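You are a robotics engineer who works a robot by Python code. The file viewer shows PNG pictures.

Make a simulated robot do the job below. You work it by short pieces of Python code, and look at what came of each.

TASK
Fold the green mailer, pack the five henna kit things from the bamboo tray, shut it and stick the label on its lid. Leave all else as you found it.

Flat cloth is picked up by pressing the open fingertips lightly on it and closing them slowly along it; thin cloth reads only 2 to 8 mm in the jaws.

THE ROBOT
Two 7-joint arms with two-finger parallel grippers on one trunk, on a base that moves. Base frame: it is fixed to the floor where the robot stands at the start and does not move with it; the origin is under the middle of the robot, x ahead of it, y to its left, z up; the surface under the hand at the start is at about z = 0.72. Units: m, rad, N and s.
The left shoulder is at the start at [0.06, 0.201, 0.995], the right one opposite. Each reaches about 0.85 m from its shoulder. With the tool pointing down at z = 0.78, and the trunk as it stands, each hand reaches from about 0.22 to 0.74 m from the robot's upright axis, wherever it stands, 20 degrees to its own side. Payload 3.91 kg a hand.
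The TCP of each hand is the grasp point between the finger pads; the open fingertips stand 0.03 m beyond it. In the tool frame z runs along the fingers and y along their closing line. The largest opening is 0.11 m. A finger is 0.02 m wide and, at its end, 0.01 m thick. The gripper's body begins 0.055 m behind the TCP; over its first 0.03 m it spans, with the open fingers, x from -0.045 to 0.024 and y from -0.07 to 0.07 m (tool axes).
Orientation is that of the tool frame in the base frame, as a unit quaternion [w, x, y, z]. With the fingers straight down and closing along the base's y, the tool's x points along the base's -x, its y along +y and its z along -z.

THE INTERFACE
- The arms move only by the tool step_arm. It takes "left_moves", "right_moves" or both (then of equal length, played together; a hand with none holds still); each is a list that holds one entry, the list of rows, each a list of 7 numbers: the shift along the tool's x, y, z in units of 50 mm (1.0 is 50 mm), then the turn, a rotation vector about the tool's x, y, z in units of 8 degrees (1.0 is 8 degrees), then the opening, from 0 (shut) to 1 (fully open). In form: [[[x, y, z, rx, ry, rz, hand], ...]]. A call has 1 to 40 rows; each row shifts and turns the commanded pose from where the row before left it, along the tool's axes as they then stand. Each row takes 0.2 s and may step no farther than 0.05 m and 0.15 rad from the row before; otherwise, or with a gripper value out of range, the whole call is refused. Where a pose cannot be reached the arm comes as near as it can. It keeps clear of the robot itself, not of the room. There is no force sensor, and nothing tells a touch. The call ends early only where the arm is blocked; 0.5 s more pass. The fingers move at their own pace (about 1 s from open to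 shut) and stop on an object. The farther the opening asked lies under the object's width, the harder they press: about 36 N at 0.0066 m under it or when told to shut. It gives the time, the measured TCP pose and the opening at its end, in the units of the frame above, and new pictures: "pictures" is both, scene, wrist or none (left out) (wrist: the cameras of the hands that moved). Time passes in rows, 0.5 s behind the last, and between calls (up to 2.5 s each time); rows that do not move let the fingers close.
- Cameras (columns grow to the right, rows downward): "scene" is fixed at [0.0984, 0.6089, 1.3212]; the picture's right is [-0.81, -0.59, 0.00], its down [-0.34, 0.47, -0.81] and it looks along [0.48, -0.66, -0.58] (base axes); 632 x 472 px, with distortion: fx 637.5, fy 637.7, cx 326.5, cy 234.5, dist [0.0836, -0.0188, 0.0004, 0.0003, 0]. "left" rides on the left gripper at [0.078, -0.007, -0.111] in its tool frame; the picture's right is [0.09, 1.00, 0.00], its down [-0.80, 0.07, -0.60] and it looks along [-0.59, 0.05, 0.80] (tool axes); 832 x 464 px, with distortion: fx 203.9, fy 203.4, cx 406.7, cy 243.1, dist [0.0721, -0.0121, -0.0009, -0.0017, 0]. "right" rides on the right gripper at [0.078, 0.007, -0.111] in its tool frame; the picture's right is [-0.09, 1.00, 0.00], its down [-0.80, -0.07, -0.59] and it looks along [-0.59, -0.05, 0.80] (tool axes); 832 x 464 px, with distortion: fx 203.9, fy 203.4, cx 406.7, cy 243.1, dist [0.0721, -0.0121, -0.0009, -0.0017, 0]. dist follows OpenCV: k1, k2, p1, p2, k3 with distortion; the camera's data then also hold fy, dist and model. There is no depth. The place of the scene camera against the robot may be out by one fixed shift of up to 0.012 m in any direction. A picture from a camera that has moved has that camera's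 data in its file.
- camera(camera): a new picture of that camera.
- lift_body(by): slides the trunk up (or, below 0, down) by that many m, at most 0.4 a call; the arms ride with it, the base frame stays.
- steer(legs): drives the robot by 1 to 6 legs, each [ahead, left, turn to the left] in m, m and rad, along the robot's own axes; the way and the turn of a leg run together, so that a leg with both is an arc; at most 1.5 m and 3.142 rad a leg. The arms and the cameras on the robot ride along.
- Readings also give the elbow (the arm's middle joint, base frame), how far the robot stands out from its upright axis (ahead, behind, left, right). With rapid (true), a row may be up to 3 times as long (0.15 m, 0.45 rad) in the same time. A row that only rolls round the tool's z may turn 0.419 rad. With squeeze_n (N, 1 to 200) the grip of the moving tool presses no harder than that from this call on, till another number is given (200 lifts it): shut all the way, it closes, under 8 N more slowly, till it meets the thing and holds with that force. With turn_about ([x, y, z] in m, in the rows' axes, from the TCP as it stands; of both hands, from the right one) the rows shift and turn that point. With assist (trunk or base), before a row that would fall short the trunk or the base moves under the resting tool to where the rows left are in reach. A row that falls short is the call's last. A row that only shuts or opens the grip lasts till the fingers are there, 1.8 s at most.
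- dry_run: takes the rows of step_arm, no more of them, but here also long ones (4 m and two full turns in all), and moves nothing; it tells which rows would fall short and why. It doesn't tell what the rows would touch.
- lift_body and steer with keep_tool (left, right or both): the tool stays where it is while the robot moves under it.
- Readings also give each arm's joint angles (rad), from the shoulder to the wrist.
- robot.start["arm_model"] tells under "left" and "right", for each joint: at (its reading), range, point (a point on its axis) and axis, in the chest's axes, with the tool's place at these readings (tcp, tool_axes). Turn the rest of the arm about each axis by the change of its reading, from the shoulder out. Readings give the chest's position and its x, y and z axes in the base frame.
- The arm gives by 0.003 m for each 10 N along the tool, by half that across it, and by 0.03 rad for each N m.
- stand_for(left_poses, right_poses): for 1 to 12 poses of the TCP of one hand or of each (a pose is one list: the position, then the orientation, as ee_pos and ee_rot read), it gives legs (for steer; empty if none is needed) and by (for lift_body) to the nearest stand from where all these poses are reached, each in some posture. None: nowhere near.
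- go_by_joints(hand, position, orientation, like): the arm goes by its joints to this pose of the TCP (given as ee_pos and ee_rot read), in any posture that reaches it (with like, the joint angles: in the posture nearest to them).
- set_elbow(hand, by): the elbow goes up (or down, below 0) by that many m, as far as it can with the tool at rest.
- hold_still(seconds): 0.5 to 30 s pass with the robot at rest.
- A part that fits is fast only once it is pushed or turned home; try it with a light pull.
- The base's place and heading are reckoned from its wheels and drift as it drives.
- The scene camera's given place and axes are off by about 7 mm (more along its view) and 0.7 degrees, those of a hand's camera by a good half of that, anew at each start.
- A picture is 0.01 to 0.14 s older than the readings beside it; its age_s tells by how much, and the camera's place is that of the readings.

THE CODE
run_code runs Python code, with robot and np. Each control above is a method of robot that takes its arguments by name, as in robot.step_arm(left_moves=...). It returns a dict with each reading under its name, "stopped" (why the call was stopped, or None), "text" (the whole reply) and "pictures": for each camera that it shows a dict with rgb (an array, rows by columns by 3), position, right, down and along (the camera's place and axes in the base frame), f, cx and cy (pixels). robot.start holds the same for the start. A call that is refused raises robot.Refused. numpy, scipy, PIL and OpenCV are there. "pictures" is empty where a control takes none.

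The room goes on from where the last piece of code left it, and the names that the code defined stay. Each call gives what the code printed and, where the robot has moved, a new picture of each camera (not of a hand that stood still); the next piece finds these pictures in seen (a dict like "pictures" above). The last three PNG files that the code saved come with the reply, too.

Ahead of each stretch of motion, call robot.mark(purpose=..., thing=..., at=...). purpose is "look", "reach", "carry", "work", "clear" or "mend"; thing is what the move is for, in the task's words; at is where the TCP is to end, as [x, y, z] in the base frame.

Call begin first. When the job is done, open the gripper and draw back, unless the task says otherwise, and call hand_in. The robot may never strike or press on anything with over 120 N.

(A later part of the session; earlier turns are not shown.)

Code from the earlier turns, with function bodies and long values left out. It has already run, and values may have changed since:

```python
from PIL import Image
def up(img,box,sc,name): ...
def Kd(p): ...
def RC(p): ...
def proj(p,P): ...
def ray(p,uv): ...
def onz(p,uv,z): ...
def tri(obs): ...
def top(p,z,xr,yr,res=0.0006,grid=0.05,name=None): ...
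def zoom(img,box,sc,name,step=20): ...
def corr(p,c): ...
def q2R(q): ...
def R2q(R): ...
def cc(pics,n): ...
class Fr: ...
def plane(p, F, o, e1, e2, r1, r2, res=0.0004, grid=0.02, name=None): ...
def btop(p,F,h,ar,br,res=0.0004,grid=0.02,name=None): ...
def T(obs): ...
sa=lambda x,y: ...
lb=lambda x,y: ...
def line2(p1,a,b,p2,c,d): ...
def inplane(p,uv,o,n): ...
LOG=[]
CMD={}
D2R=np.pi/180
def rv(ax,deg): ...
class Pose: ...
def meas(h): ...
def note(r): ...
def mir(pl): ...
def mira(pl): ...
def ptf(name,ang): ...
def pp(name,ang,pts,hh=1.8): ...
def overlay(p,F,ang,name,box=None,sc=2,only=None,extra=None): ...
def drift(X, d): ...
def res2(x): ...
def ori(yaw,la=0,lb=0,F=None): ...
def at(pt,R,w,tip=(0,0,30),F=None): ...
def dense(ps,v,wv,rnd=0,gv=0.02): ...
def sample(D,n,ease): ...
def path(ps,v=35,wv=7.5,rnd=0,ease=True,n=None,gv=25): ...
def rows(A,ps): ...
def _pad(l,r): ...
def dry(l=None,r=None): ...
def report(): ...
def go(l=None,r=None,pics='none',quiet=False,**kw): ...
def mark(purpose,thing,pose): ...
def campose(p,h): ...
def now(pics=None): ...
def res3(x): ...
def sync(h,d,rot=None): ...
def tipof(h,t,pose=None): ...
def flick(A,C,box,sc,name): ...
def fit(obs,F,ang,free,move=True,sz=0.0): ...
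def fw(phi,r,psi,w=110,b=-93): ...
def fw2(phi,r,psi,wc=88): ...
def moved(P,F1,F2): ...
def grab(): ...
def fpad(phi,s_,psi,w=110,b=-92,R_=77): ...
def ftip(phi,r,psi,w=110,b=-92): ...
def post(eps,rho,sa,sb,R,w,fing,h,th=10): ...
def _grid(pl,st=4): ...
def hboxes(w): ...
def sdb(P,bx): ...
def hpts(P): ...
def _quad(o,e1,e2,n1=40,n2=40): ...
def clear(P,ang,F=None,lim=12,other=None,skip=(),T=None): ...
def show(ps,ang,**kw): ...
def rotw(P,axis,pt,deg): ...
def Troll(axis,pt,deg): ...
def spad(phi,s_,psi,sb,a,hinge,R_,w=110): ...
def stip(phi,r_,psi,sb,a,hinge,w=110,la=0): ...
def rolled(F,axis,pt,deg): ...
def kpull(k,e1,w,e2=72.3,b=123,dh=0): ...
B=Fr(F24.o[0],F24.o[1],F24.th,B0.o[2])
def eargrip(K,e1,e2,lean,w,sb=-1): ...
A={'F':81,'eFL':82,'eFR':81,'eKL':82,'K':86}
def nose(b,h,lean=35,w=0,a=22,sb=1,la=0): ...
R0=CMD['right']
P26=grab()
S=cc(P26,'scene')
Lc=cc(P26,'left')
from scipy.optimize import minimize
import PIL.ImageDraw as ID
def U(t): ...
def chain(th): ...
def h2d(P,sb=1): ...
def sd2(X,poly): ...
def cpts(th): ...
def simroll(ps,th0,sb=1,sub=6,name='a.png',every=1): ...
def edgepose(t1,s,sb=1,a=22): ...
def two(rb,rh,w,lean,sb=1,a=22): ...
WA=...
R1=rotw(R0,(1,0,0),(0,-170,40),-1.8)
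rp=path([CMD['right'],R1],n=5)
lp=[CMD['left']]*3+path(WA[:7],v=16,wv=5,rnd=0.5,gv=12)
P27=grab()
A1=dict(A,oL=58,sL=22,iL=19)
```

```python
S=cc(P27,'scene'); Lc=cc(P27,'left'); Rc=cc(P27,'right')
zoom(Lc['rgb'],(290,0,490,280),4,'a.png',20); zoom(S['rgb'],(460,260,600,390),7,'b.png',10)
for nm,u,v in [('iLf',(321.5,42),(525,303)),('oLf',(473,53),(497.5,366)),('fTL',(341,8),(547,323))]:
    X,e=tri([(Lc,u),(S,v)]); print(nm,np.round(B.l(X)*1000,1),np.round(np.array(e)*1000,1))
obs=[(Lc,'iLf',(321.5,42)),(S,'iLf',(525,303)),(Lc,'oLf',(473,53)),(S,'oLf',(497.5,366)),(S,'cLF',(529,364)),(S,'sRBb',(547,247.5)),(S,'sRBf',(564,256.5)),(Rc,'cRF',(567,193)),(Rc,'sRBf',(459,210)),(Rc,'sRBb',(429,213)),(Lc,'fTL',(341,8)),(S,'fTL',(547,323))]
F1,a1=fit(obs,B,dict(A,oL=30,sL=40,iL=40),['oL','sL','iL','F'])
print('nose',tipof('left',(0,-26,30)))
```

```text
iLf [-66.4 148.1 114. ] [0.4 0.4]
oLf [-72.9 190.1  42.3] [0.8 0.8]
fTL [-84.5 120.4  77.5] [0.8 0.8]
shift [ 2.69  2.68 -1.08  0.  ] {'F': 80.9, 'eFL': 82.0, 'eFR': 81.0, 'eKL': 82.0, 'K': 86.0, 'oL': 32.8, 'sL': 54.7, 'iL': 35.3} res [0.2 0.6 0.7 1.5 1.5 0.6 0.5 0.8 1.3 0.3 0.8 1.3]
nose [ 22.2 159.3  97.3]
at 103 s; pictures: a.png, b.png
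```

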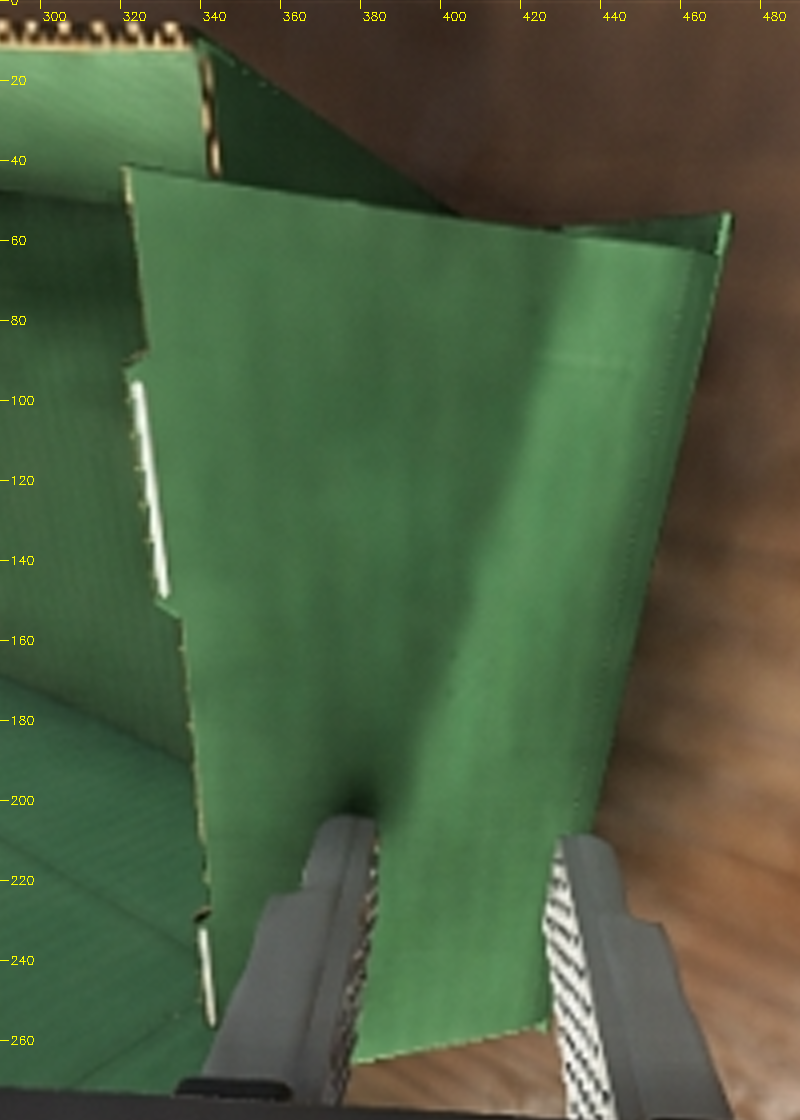

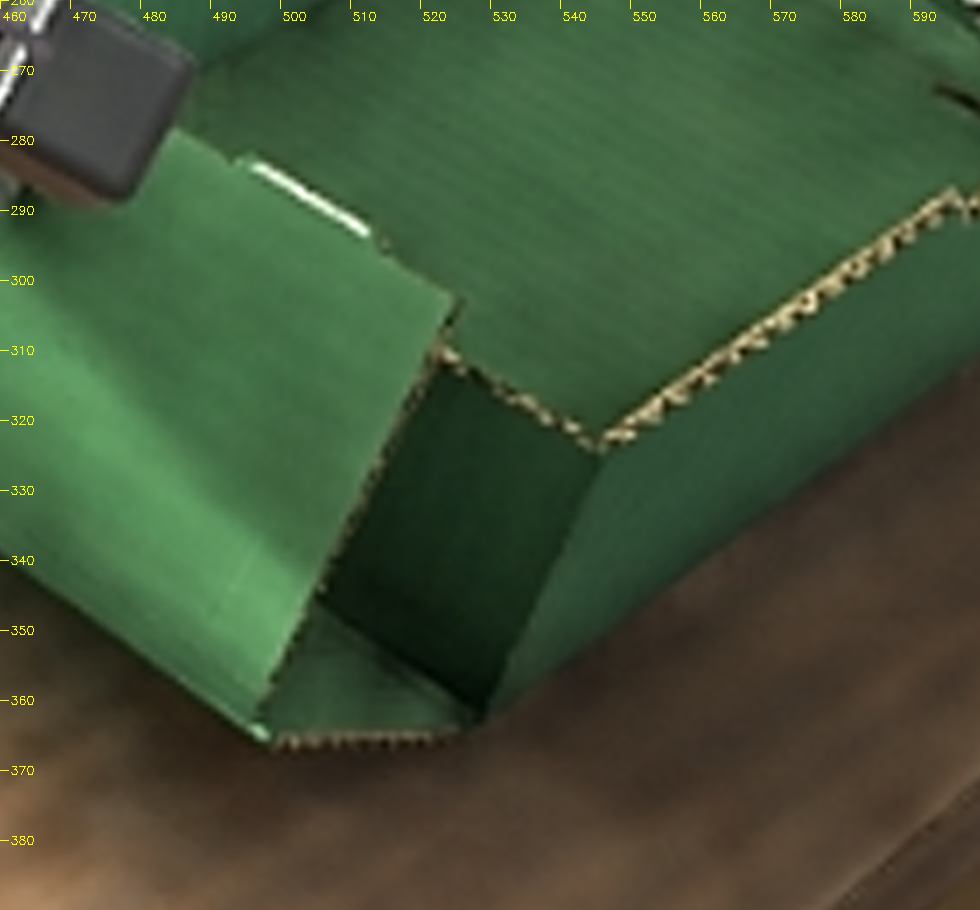

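```python
B=F1
def Lshape(t1,tau,lean,w,d=55,sb=1,a=17,off=0.0):
    c=chain([t1,tau*0.58,tau*0.42]); ph=t1+tau; n=U(ph-90)
    if ph<180-lean: e=c[2]+d*U(ph)+n*off; tip=(0,-sb*(w/2+10),30)
    else: e=c[2]+(d-10)*U(ph)+n*off; tip=(0,-sb*w/2,30)
    return at((a,sb*e[0],e[1]),ori(0,0,sb*lean),w,tip=tip)
print('nose now (cmd)',tipof('left',(0,-26,30),CMD['left']),'model',tipof('left',(0,-26,30),Lshape(33,90,35,32)))
WB=[CMD['left'],Lshape(39,88,40,52,off=0.0),Lshape(46,87,44,63,off=0.3),Lshape(58,87,43,59,off=0.5),Lshape(70,87,37,55,off=0.5),Lshape(80,87,31,55,off=0.5),Lshape(89,87,25,55.5,off=0.5)]
angs=[(33,90),(39,88),(46,87),(58,87),(70,87),(80,87),(89,87)]
for P,(t1,ta) in zip(WB,angs):
    lpad=tipof('left',(0,P.w*500,30),P); v=lpad[1:]-np.array([120,1.5])
    print(t1,'left pad edge along/off outer wall',np.round([v@U(t1),v@U(t1-90)],1),clear(P,dict(A,oL=t1,sL=ta*.58,iL=ta*.42),lim=8))
lp=path(WB,v=14,wv=4,rnd=0.4,gv=12); print(len(lp)); dry(lp)
```

```text
nose now (cmd) [ 16.4 157.7  96. ] model [ 17.  156.4  96.9]
33 left pad edge along/off outer wall [ 98.8 -19.8] iL/tip- 1.2
39 left pad edge along/off outer wall [96.4  0.8] iL/tip- 0.6
46 left pad edge along/off outer wall [85.8 13.1] iL/tip- 0.6
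58 left pad edge along/off outer wall [74.2  8. ] oL/tip+ 7.6; iL/tip- 1.0
70 left pad edge along/off outer wall [69.4  2.7] oL/tip+ 2.8; sL/tip+ 4.8; iL/tip- 1.4
80 left pad edge along/off outer wall [65.7  1.4] eKL/tip+ 5.1; oL/tip+ 1.6; sL/tip+ 5.5; iL/tip- 1.3
89 left pad edge along/off outer wall [62.9  0.8] eKL/tip+ -4.0; oL/tip+ 0.7; sL/tip+ 6.8; iL/tip- 1.3
11
dry(11 rows): every row is in reach
at 103 s; pictures: scene
```

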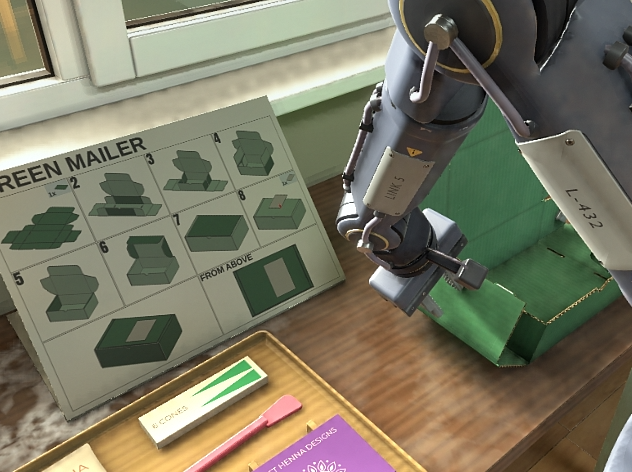

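```python
lp=path(WB[:6],v=11,wv=3.5,rnd=0.4,gv=9); print(len(lp))
mark('work','left side wall of the green mailer',lp[-1])
go(lp)
P28=grab()
A1=dict(A,oL=80,sL=50,iL=37)
overlay(cc(P28,'scene'),B,A1,'s.png',box=(400,180,632,400),sc=5)
overlay(cc(P28,'left'),B,A1,'l.png',box=(150,0,550,300),sc=3.5);
```

```text
11
t 106.0 rows 11
left tcp [ 16.6 123.6 106.8] err [-0.4 -1.1  0.8] rot err [-0.16 -0.17  0.49] w 55.6/55.0 [0.068, 0.579, 0.051, 2.049, 0.363, 0.48, -0.243]
right tcp [  80.9 -179.8   52. ] err [ 1.2 -0.8  2.4] rot err [ 0.77  0.35 -0.39] w 2.0/0.0 [0.503, 0.962, 0.414, 1.45, -0.124, 0.956, -1.794]
at 106 s; pictures: scene, left, s.png, l.png
```

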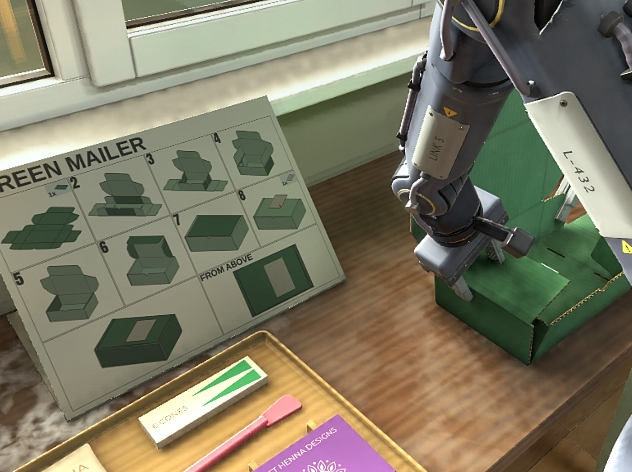

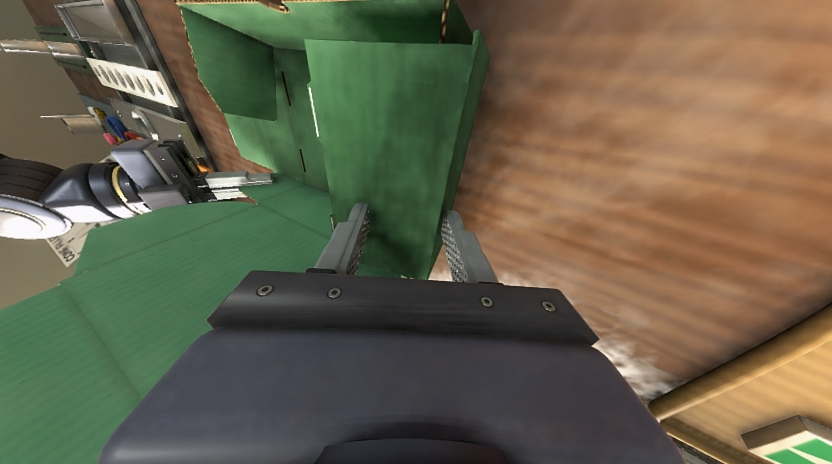

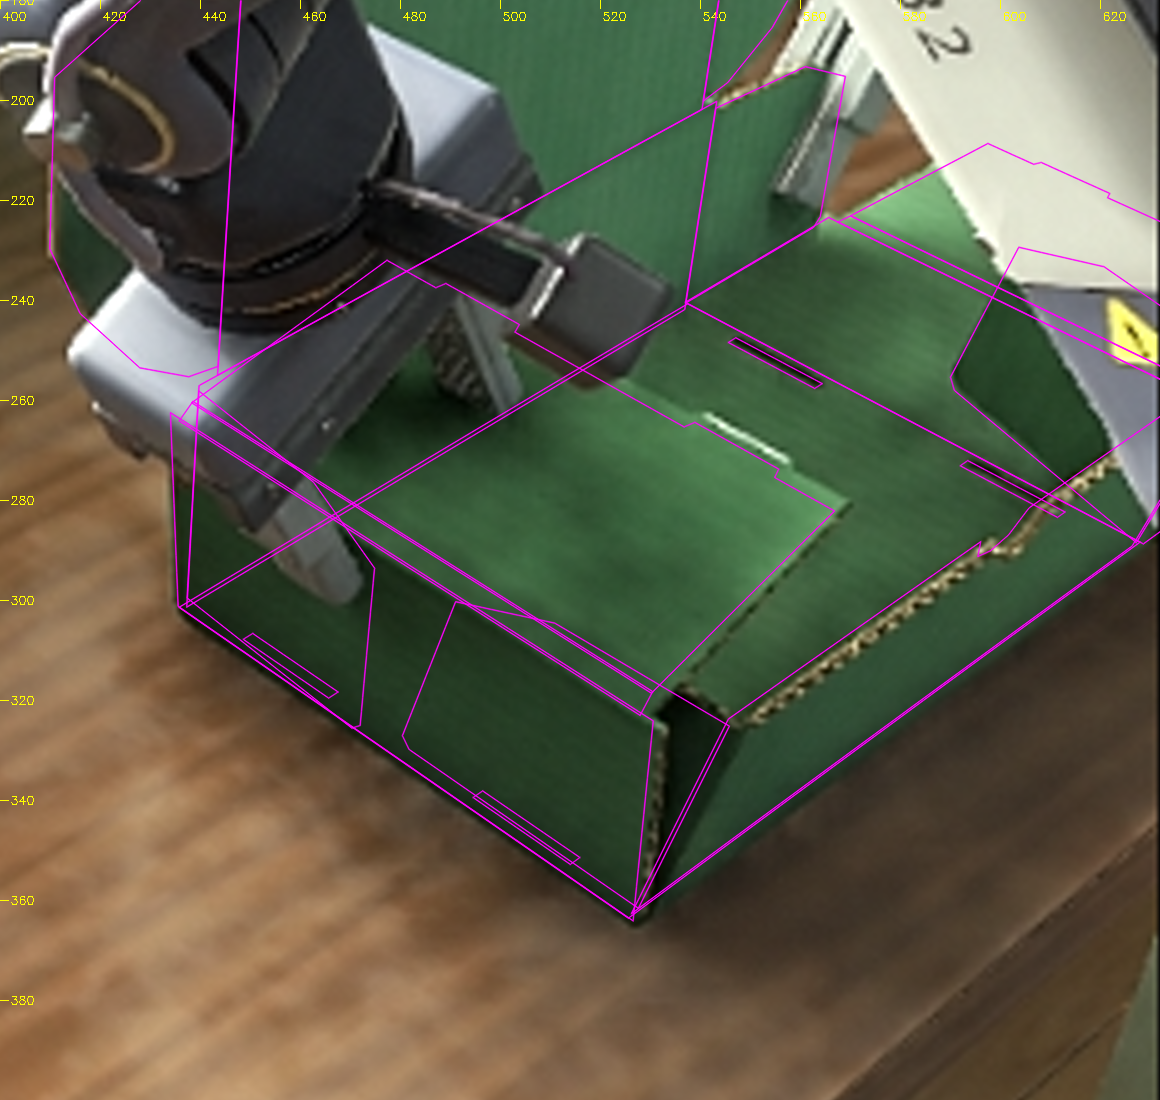

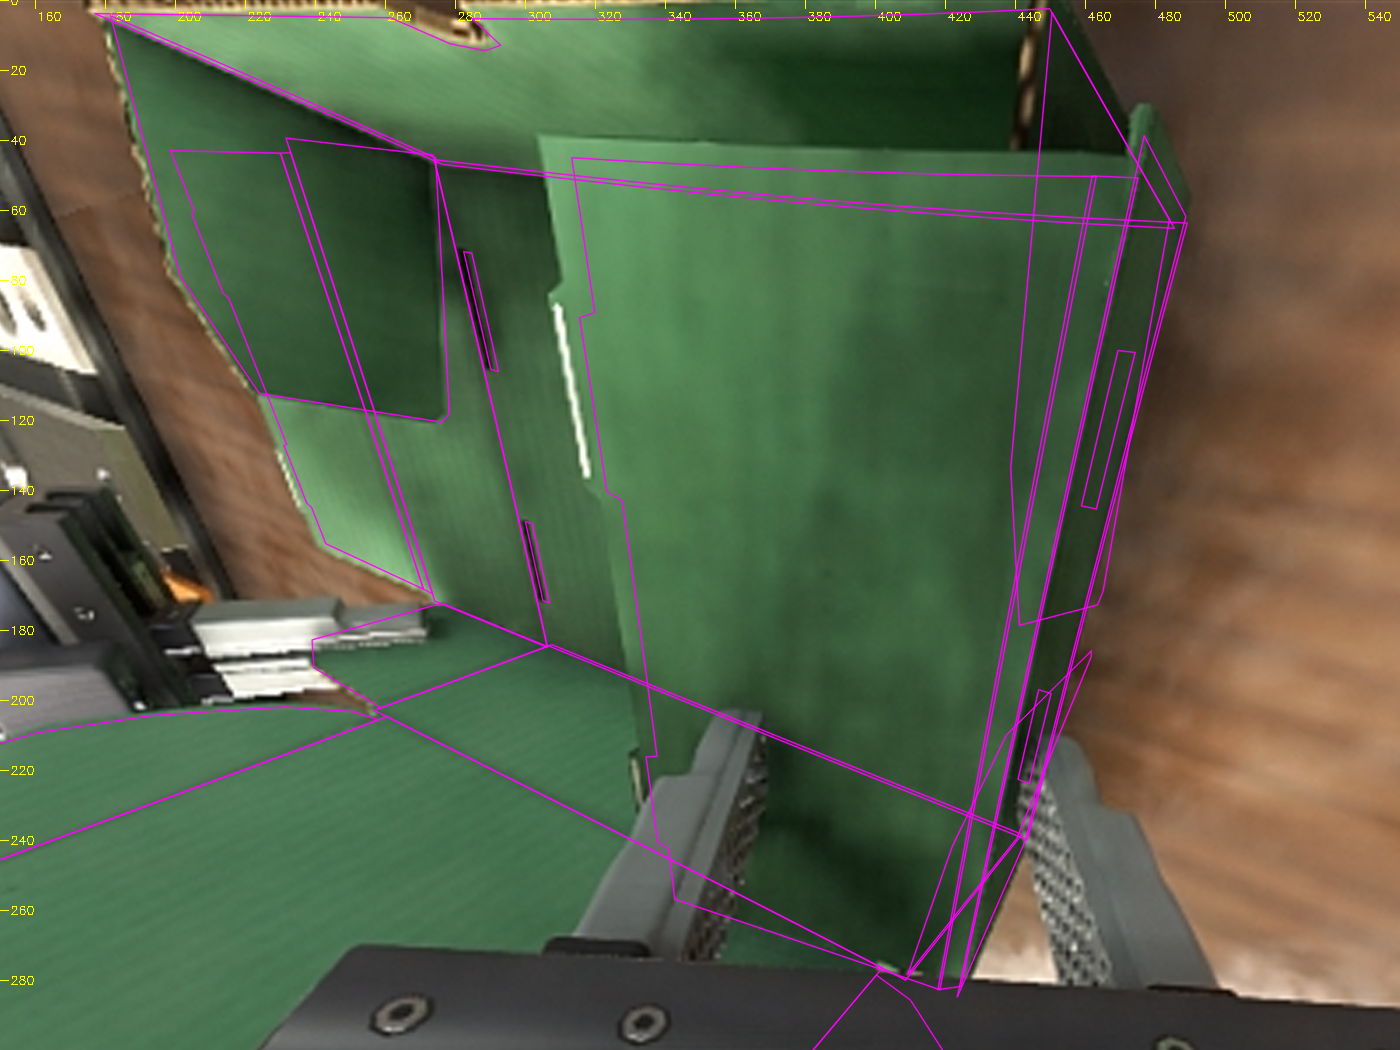

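```python
S=cc(P28,'scene'); Lc=cc(P28,'left'); Rc=cc(P28,'right')
obs=[(Lc,'iLf',(303.5,38.5)),(S,'iLf',(570,280.3)),(Lc,'oLf',(476,29.5)),(S,'oLf',(533,325)),(S,'cLF',(528,364.5)),(S,'cLB',(435,301)),(S,'sRBb',(547,247.5)),(S,'sRBf',(564,256.5)),(S,'fTL',(547.5,325)),(Lc,'sRFf',(282,71)),(Lc,'sRFb',(290,106)),(Lc,'sRBf',(300.5,149)),(Lc,'sRBb',(305,172))]
F1,a1=fit(obs,B,dict(A,oL=80,sL=50,iL=37),['oL','sL','iL','F'])
for nm,u,v in [('iLf',(303.5,38.5),(570,280.3)),('oLf',(476,29.5),(533,325))]:
    X,e=tri([(Lc,u),(S,v)]); print(nm,np.round(F1.l(X)*1000,1),np.round(np.array(e)*1000,1))
m=meas('left')
print('right pad edge',np.round(F1.l(m.pt([0,-m.w/2,0.03]))*1000,1),'left pad edge',np.round(F1.l(m.pt([0,m.w/2,0.03]))*1000,1))
zoom(Lc['rgb'],(380,180,500,290),9,'a.png',10); zoom(Rc['rgb'],(380,190,560,290),7,'b.png',10);
```

```text
shift [-0.73 -0.28  0.36  0.  ] {'F': 80.2, 'eFL': 82.0, 'eFR': 81.0, 'eKL': 82.0, 'K': 86.0, 'oL': 80.1, 'sL': 77.2, 'iL': 5.9} res [0.1 0.3 0.  1.  1.  0.9 0.7 0.5 0.8 0.7 0.9 0.1 0.7]
iLf [-71.8  53.  101.8] [0.1 0.1]
oLf [-79.6 132.3  78.1] [0. 0.]
right pad edge [18.2 84.4 95.5] left pad edge [ 18.2 132.   66.7]
at 106 s; pictures: a.png, b.png
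```

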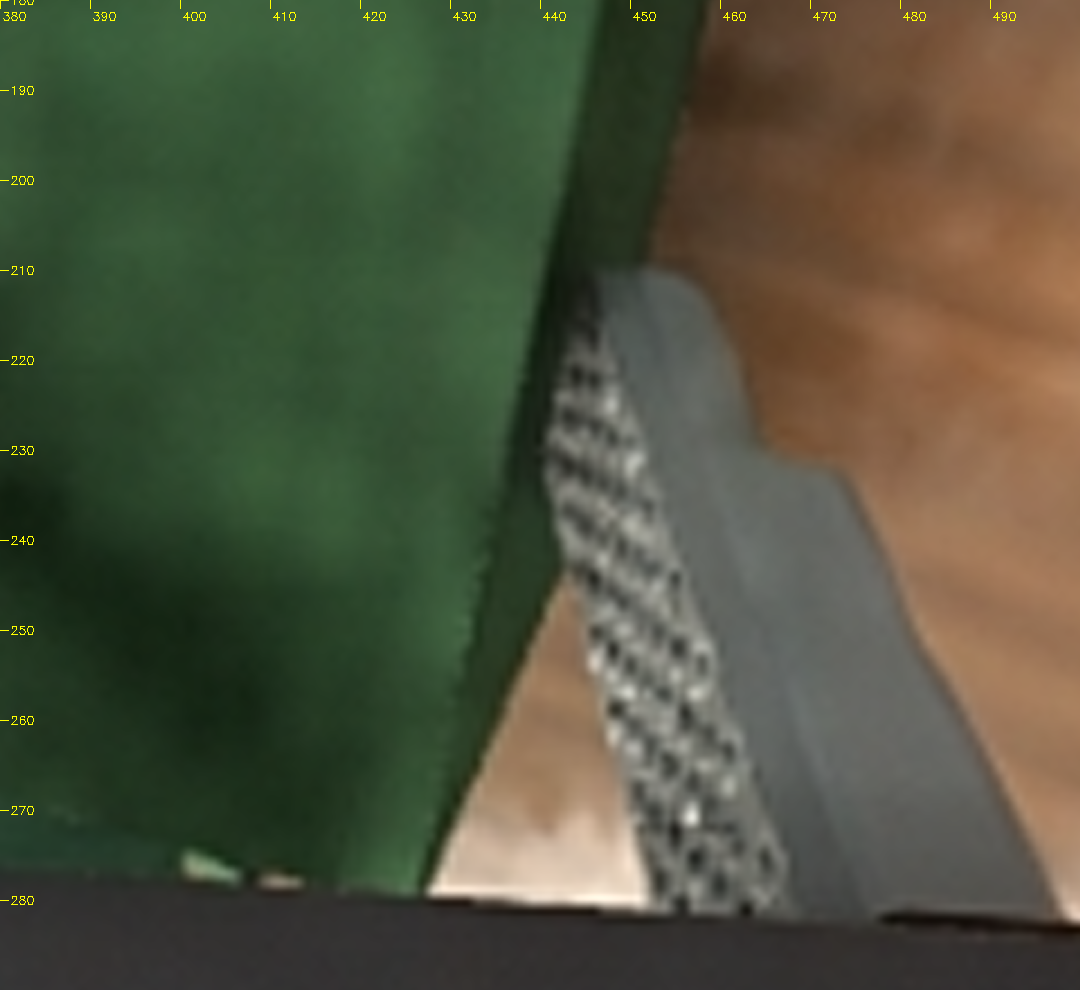

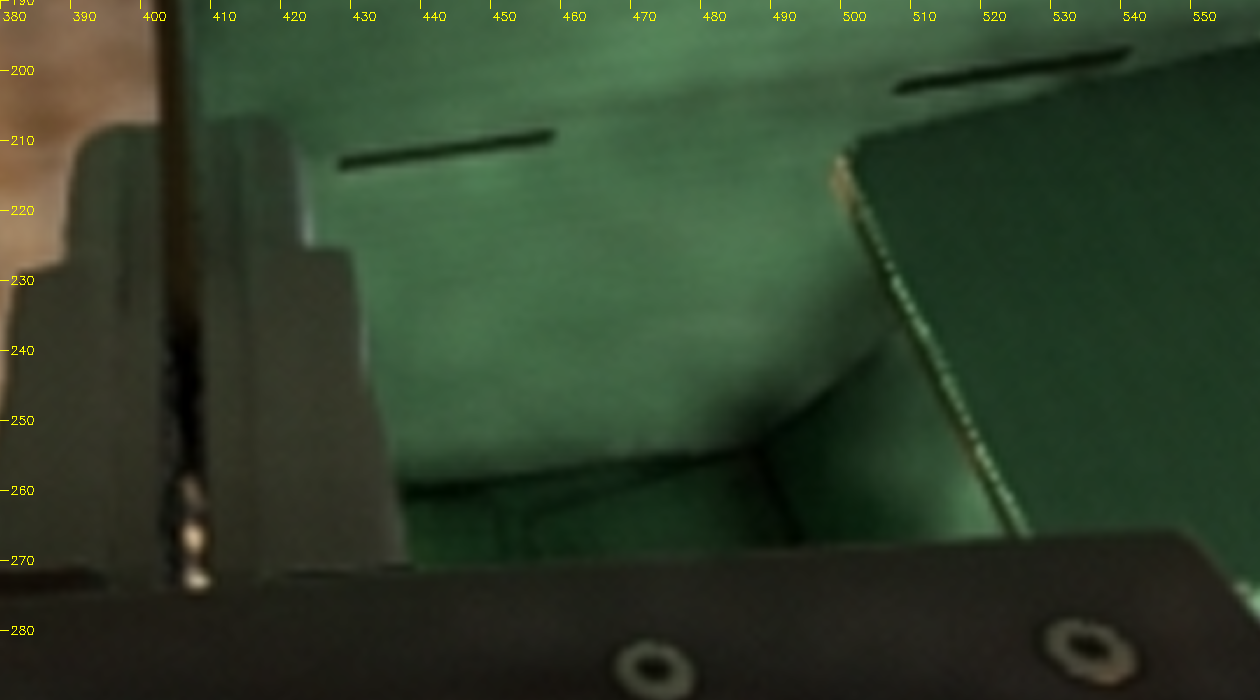

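```python
B=F1
WC=[CMD['left'],two(72,84.5,55,24,a=18),two(70.5,66,53.5,17,a=18),two(80.5,48.5,41.8,10,a=18),two(94,39.5,28,5,a=18)]
for P in WC: print(tipof('left',(0,-P.w*500,30),P),tipof('left',(0,P.w*500,30),P),clear(P,dict(A,oL=90,sL=90,iL=60),skip=('iL','sL','oL','eKL','eFL')))
lp=path(WC,v=9,wv=3.5,rnd=0.4,gv=6); print(len(lp)); dry(lp)
mark('work','left side wall of the green mailer',lp[-1])
go(lp)
P29=grab()
A1=dict(A,oL=90,sL=90,iL=65,F=86,eFL=90,eKL=90)
overlay(cc(P29,'scene'),B,A1,'s.png',box=(400,180,632,400),sc=5)
zoom(P29['left']['rgb'],(200,0,560,300),4,'l.png',20);zoom(P29['right']['rgb'],(380,190,560,290),7,'b.png',10);
```

```text
[18.3 85.8 94.4] [ 18.6 133.   66. ] 
[18.  72.  84.5] [ 18.  122.2  62.1] 
[18.  70.5 66. ] [ 18.  121.7  50.4] 
[18.  80.5 48.5] [ 18.  121.7  41.2] 
[18.  94.  39.5] [ 18.  121.9  37.1] 
10
dry(10 rows): every row is in reach
STOPPED: stopped in row 10 (left hand): the arm was blocked; the commanded pose is now the measured one
time: 108.4
left_ee_pos: [0.3356, -0.0459, 0.8133]
left_ee_rot: [-0.006, 0.117, 0.988, -0.101]
left_width: 0.0595
left_joint angles: [-0.48, 0.682, -0.335, 1.983, 0.117, 0.503, 0.225]
left_elbow: [0.2155, 0.1156, 1.2725]
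right_ee_pos: [0.3286, -0.3349, 0.77]
right_ee_rot: [0.223, -0.579, 0.754, 0.215]
right_width: 0.002
right_joint angles: [0.499, 0.962, 0.412, 1.445, -0.122, 0.96, -1.784]
right_elbow: [0.0639, -0.4582, 1.1301]
left joints allow a turn about the tool's z of: [4.189, -3.665]
trunk travel left (down, up): [-0.439, 0.151]
robot x, y, heading: [-0.0886, 0.0156, -0.345]
stands out: [0.584, 0.287, 0.295, 0.469]
chest position: [-0.0851, 0.0134, 0.9934]
chest axes: [[0.9388, -0.3445, -0.0021], [0.3445, 0.9388, 0.0006], [0.0018, -0.0013, 1.0]]
stopped in row 10 (left hand): the arm was blocked; the commanded pose is now the measured one
t 108.4 rows 10
left tcp [ 21.9 103.   94.2] err [ 3.9 -7.5 26. ] rot err [-6.59 -0.68  0.07] w 59.5/28.0 [-0.48, 0.682, -0.335, 1.983, 0.117, 0.503, 0.225]
right tcp [  82.8 -179.5   50.9] err [ 3.4 -0.4  1.3] rot err [ 0.72  0.83 -0.84] w 2.0/0.0 [0.499, 0.962, 0.412, 1.445, -0.122, 0.96, -1.784]
at 109 s; pictures: scene, left, s.png, l.png, b.png
```

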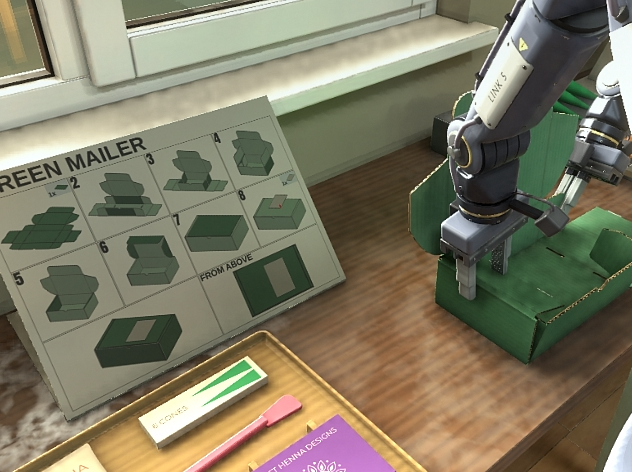

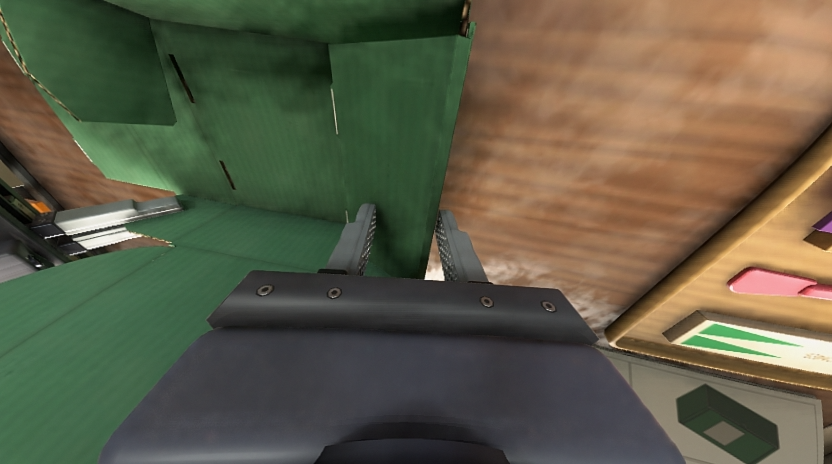

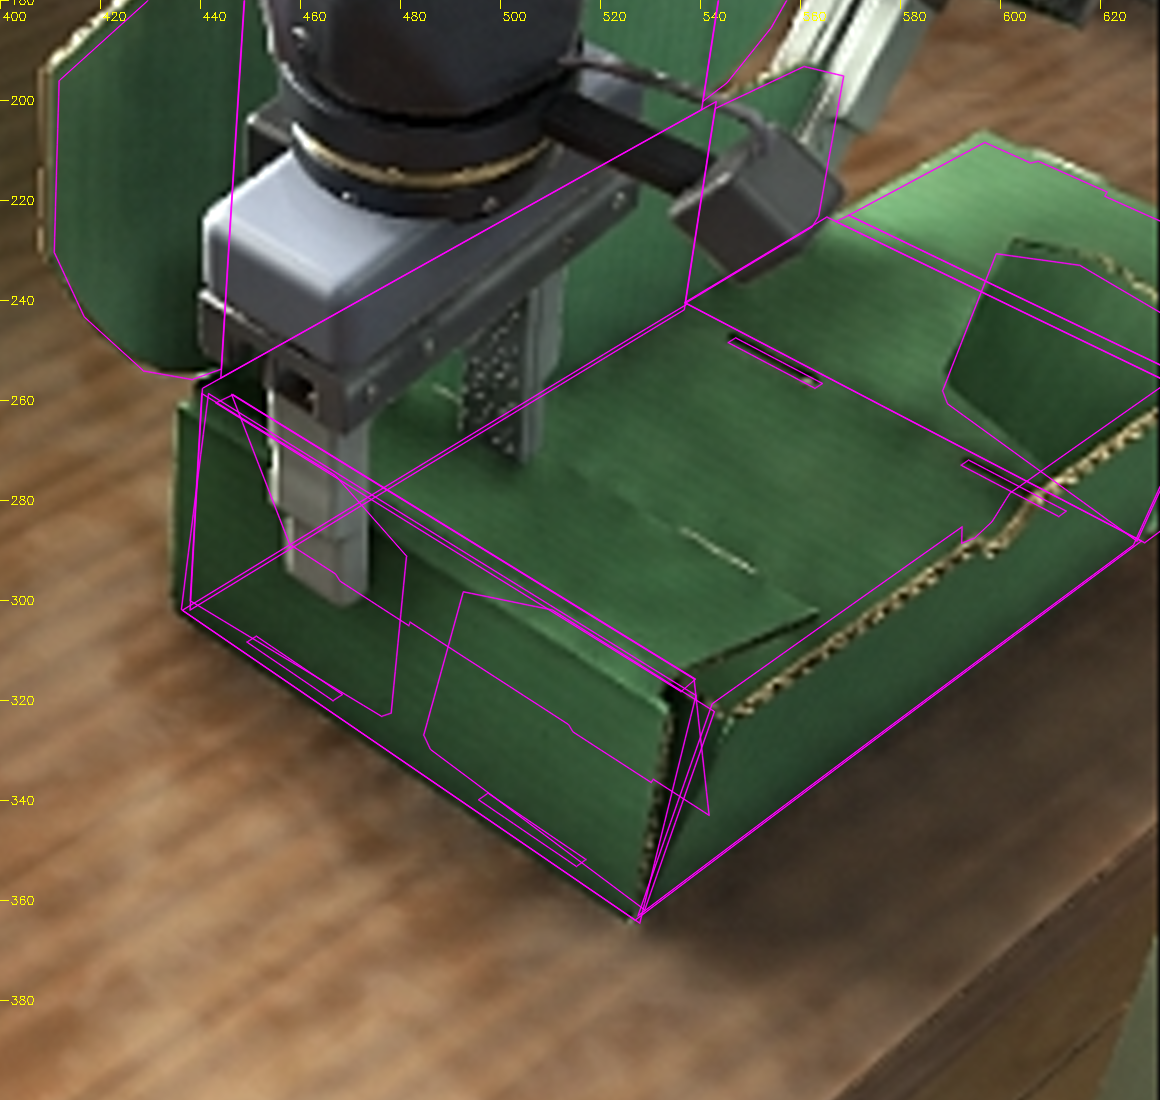

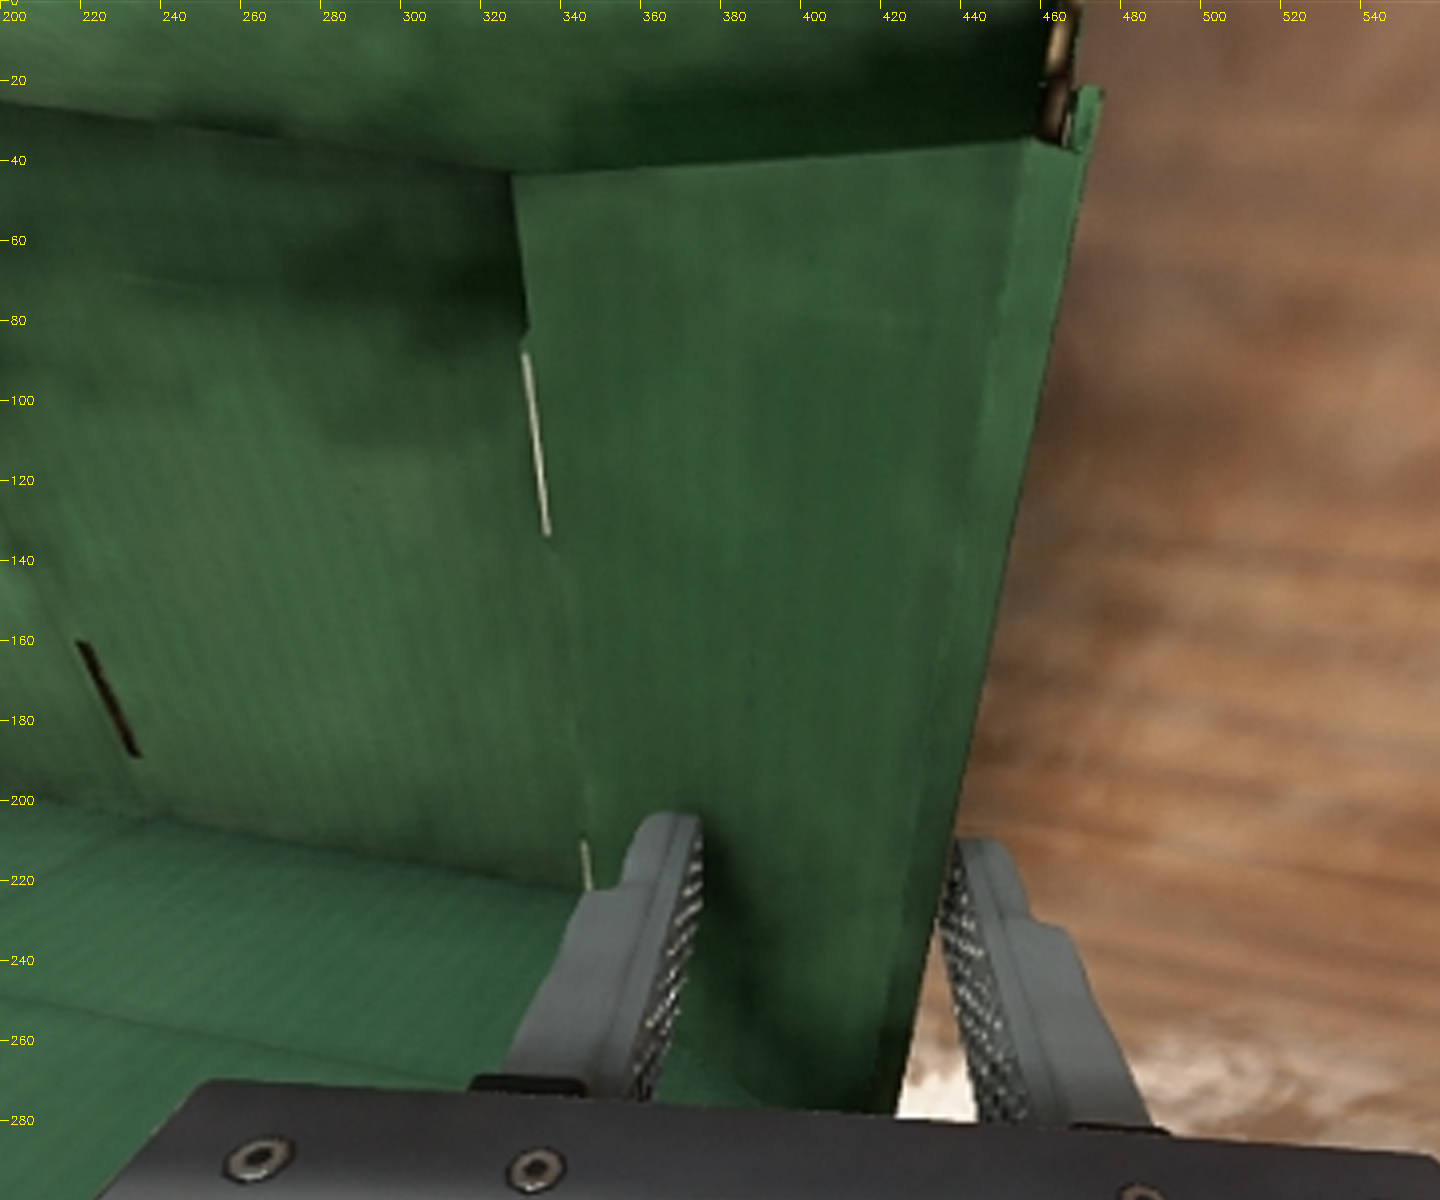

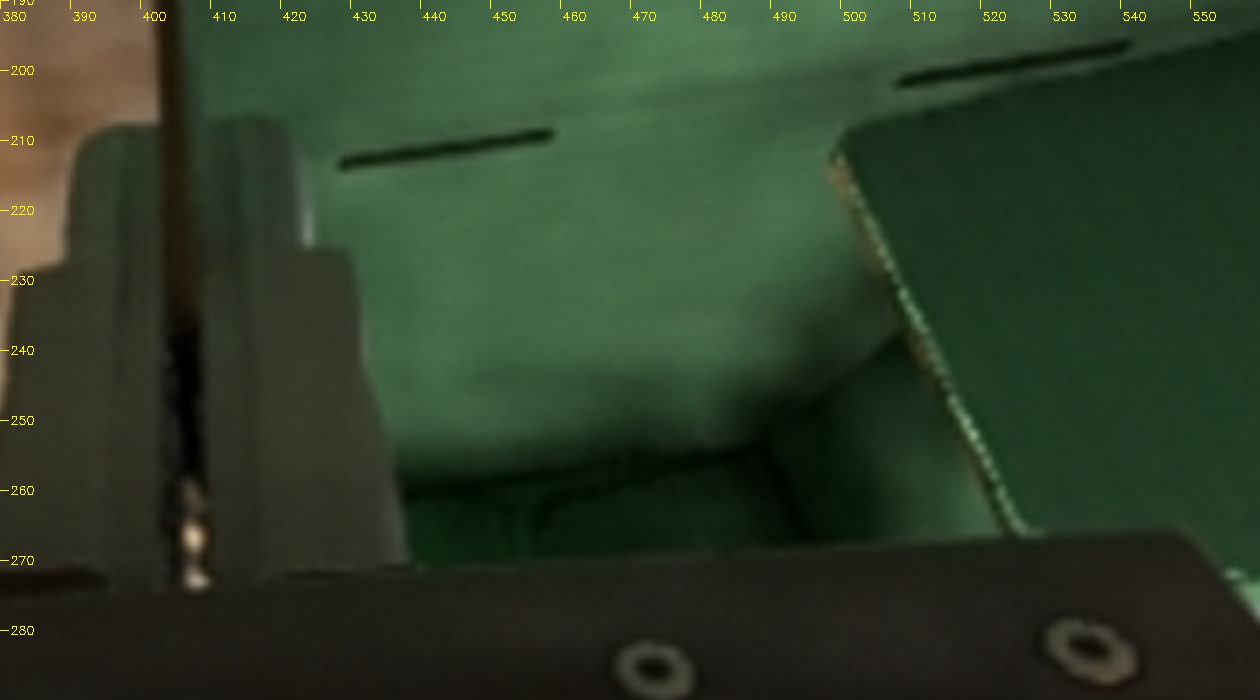

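```python
CMD['left']=meas('left')
S=cc(P29,'scene'); Lc=cc(P29,'left'); Rc=cc(P29,'right')
for nm,u,v in [('iLf',(327.5,44),(563.5,302.5)),('oLf',(473,22),(533.5,321)),('h3f',(457,34.5),(536,314.5)),('tabF0',(331,88),(551,294)),('tabF1',(337,133.5),(536,285.5)),('tabB0',(346,210),(493,260))]:
    X,e=tri([(Lc,u),(S,v)]); print(nm,np.round(B.l(X)*1000,1),np.round(np.array(e)*1000,1))
m=meas('left'); print('pads',tipof('left',(0,-m.w*500,30)),tipof('left',(0,m.w*500,30)))
for e in LOG[-4:]: print(e['st']['time'],e['st']['left_width'],e['st']['left_elbow'],e['st']['chest position'],e['st']['chest axes'])
def enh(im,g=0.55,k=1.0):
    x=im.astype(float)/255; return np.clip((x*k)**g*255,0,255).astype(np.uint8)
zoom(enh(S['rgb']),(420,235,590,375),8,'a.png',10)
zoom(enh(Lc['rgb']),(300,0,500,290),4.5,'b.png',20)
zoom(enh(Rc['rgb'],0.5,1.8),(420,230,540,280),11,'c.png',10);
```

```text
iLf [-70.   50.2  62.2] [0.1 0.1]
oLf [-76.7 121.7  75.9] [2.9 2.9]
h3f [-73.4 115.7  81. ] [1.7 1.7]
tabF0 [-52.4  51.3  65.6] [0.7 0.7]
tabF1 [-30.3  51.7  65.8] [1.1 1.1]
tabB0 [34.5 48.9 61.3] [9.1 9.1]
pads [22.2 67.9 70.8] [ 22.2 126.2  58.8]
100.4 0.0001 [0.2687, 0.3187, 1.2006] [-0.0863, 0.0163, 0.9953] [[0.9389, -0.3443, -0.0005], [0.3443, 0.9389, -0.0009], [0.0008, 0.0007, 1.0]]
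103.4 0.0325 [0.2399, 0.2761, 1.2514] [-0.0859, 0.0158, 0.9944] [[0.9388, -0.3444, -0.0019], [0.3444, 0.9388, 0.0002], [0.0017, -0.0009, 1.0]]
106.0 0.0556 [0.2494, 0.2256, 1.2557] [-0.0861, 0.0158, 0.9944] [[0.9389, -0.3443, -0.0018], [0.3443, 0.9389, 0.0003], [0.0015, -0.0009, 1.0]]
108.4 0.0595 [0.2155, 0.1156, 1.2725] [-0.0851, 0.0134, 0.9934] [[0.9388, -0.3445, -0.0021], [0.3445, 0.9388, 0.0006], [0.0018, -0.0013, 1.0]]
at 109 s; pictures: a.png, b.png, c.png
```

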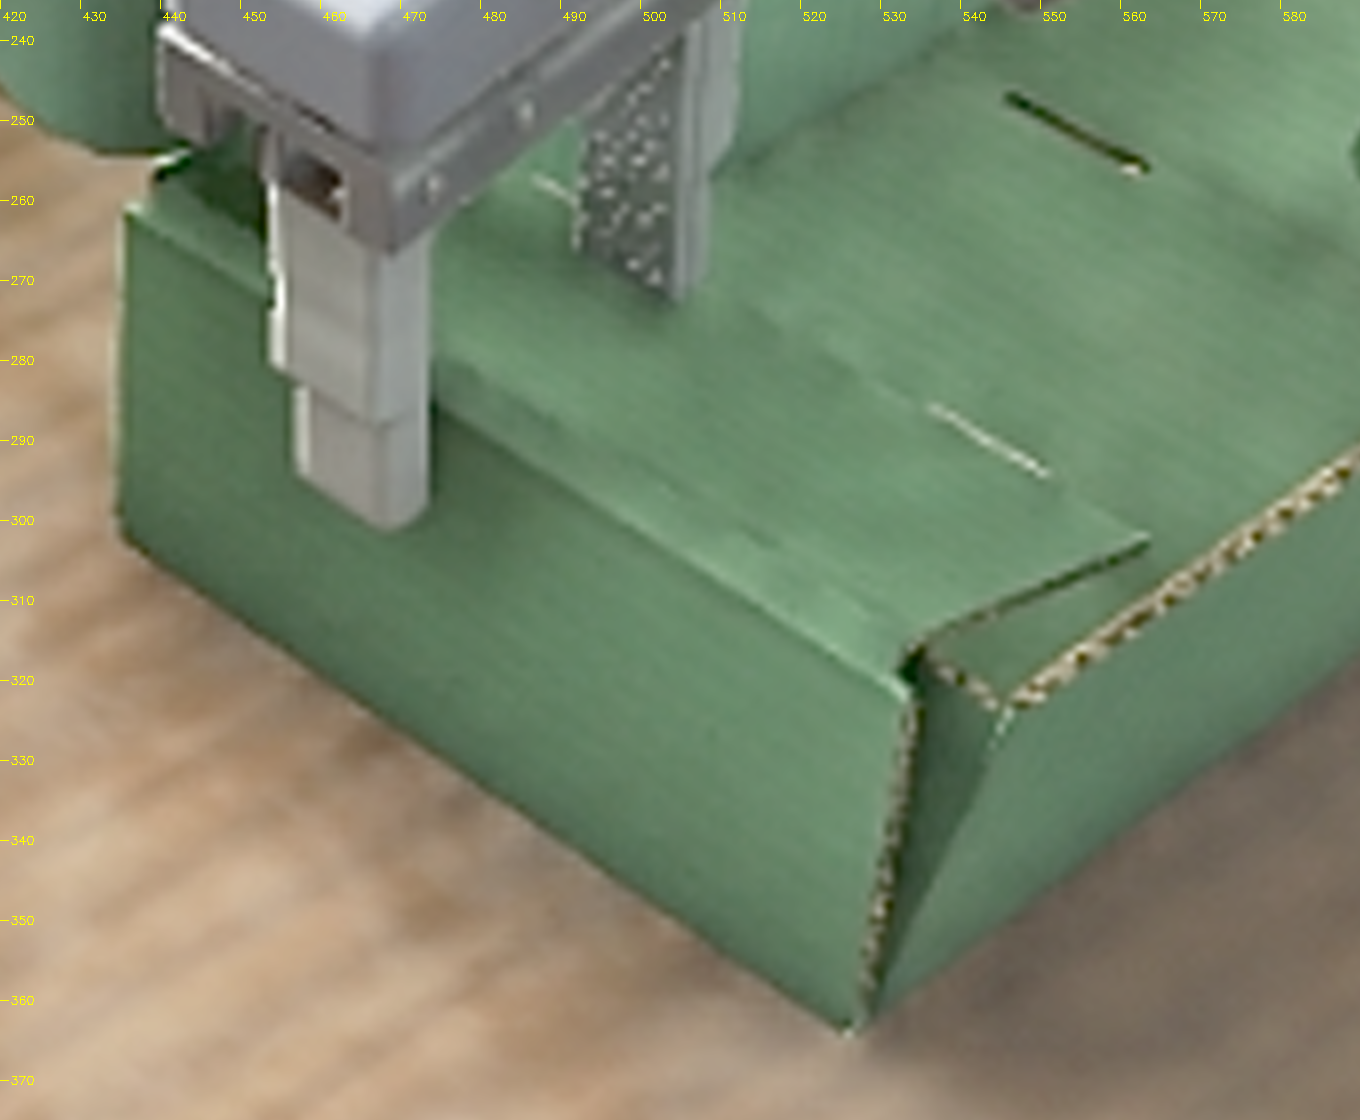

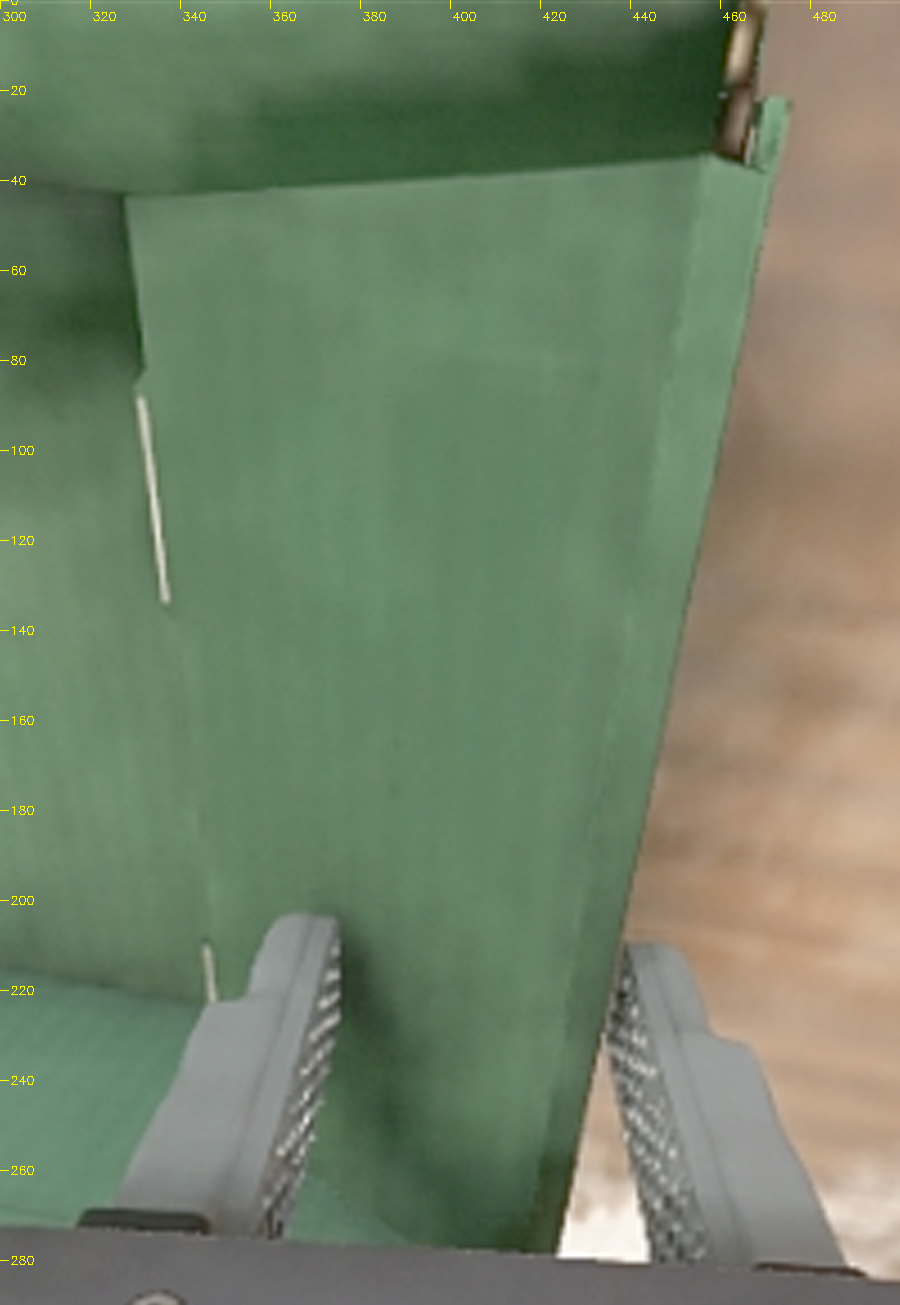

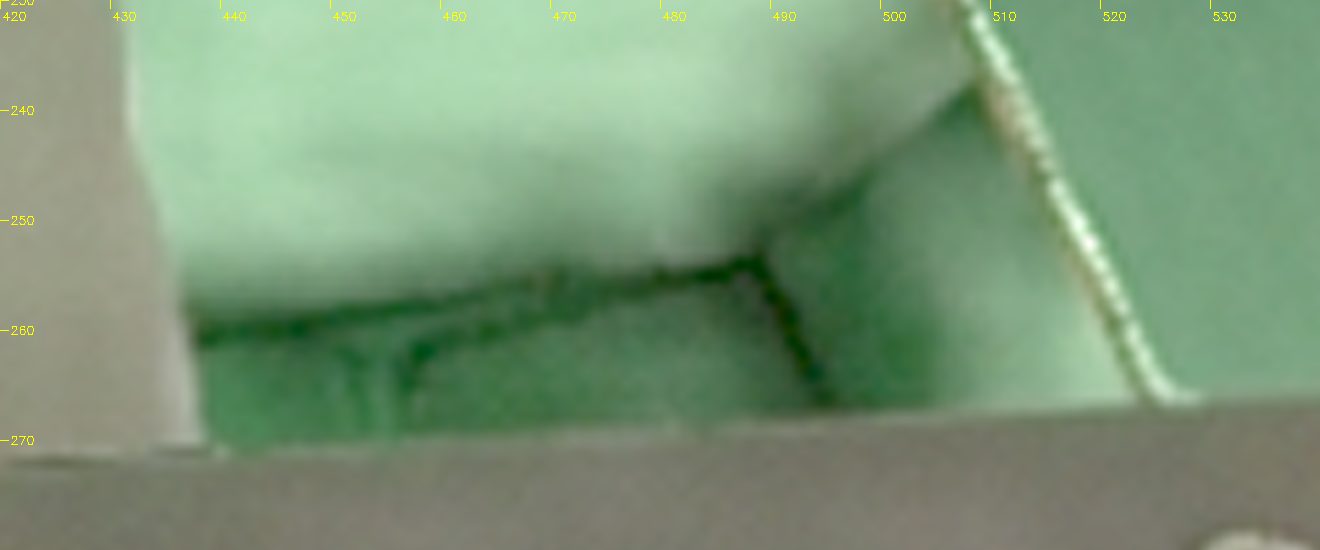

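```python
AM=robot.start['arm_model']; print({k:(v if k!='joints' else None) for k,v in AM['left'].items()} if isinstance(AM['left'],dict) else AM['left'])
print(AM['left'])
zoom(enh(S['rgb'],0.7),(390,0,632,280),4,'a.png',20)
overlay(S,B,dict(A,oL=85,sL=78,iL=33),'b.png',box=(390,0,632,280),sc=4);
```

```text
{'at': [-0.54559, 0.87546, -0.07191, 1.30097, -0.27629, 1.1507, 0.63146], 'range': [[-2.25147, 2.25147], [-1.46608, 2.05949], [-2.56563, 2.56563], [0.03491, 2.6529], [-2.86234, 2.86234], [-2.00713, 2.00713], [-3.00197, 3.00197]], 'point': [[0.0586, 0.1471, -0.151], [0.0583, 0.2024, 0.0001], [0.1247, 0.1868, 0.0751], [0.2798, 0.1504, 0.2501], [0.3534, 0.0966, 0.2096], [0.51, -0.0179, 0.1236], [0.5102, -0.0179, 0.0536]], 'axis': [[-0.0016, 0.3439, 0.939], [0.5194, 0.8027, -0.2931], [-0.6552, 0.1539, -0.7397], [0.4787, 0.842, -0.2488], [-0.738, 0.5394, 0.4055], [0.5903, 0.8072, 0.0006], [-0.0024, 0.001, 1.0]], 'slides': [False, False, False, False, False, False, False], 'tcp': [0.5105, -0.0181, -0.0814], 'tool_axes': [[-1.0, 0.0, -0.0024], [0.0, 1.0, -0.001], [0.0024, -0.001, -1.0]]}
{'at': [-0.54559, 0.87546, -0.07191, 1.30097, -0.27629, 1.1507, 0.63146], 'range': [[-2.25147, 2.25147], [-1.46608, 2.05949], [-2.56563, 2.56563], [0.03491, 2.6529], [-2.86234, 2.86234], [-2.00713, 2.00713], [-3.00197, 3.00197]], 'point': [[0.0586, 0.1471, -0.151], [0.0583, 0.2024, 0.0001], [0.1247, 0.1868, 0.0751], [0.2798, 0.1504, 0.2501], [0.3534, 0.0966, 0.2096], [0.51, -0.0179, 0.1236], [0.5102, -0.0179, 0.0536]], 'axis': [[-0.0016, 0.3439, 0.939], [0.5194, 0.8027, -0.2931], [-0.6552, 0.1539, -0.7397], [0.4787, 0.842, -0.2488], [-0.738, 0.5394, 0.4055], [0.5903, 0.8072, 0.0006], [-0.0024, 0.001, 1.0]], 'slides': [False, False, False, False, False, False, False], 'tcp': [0.5105, -0.0181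, -0.0814], 'tool_axes': [[-1.0, 0.0, -0.0024], [0.0, 1.0, -0.001], [0.0024, -0.001, -1.0]]}
at 109 s; pictures: a.png, b.png
```

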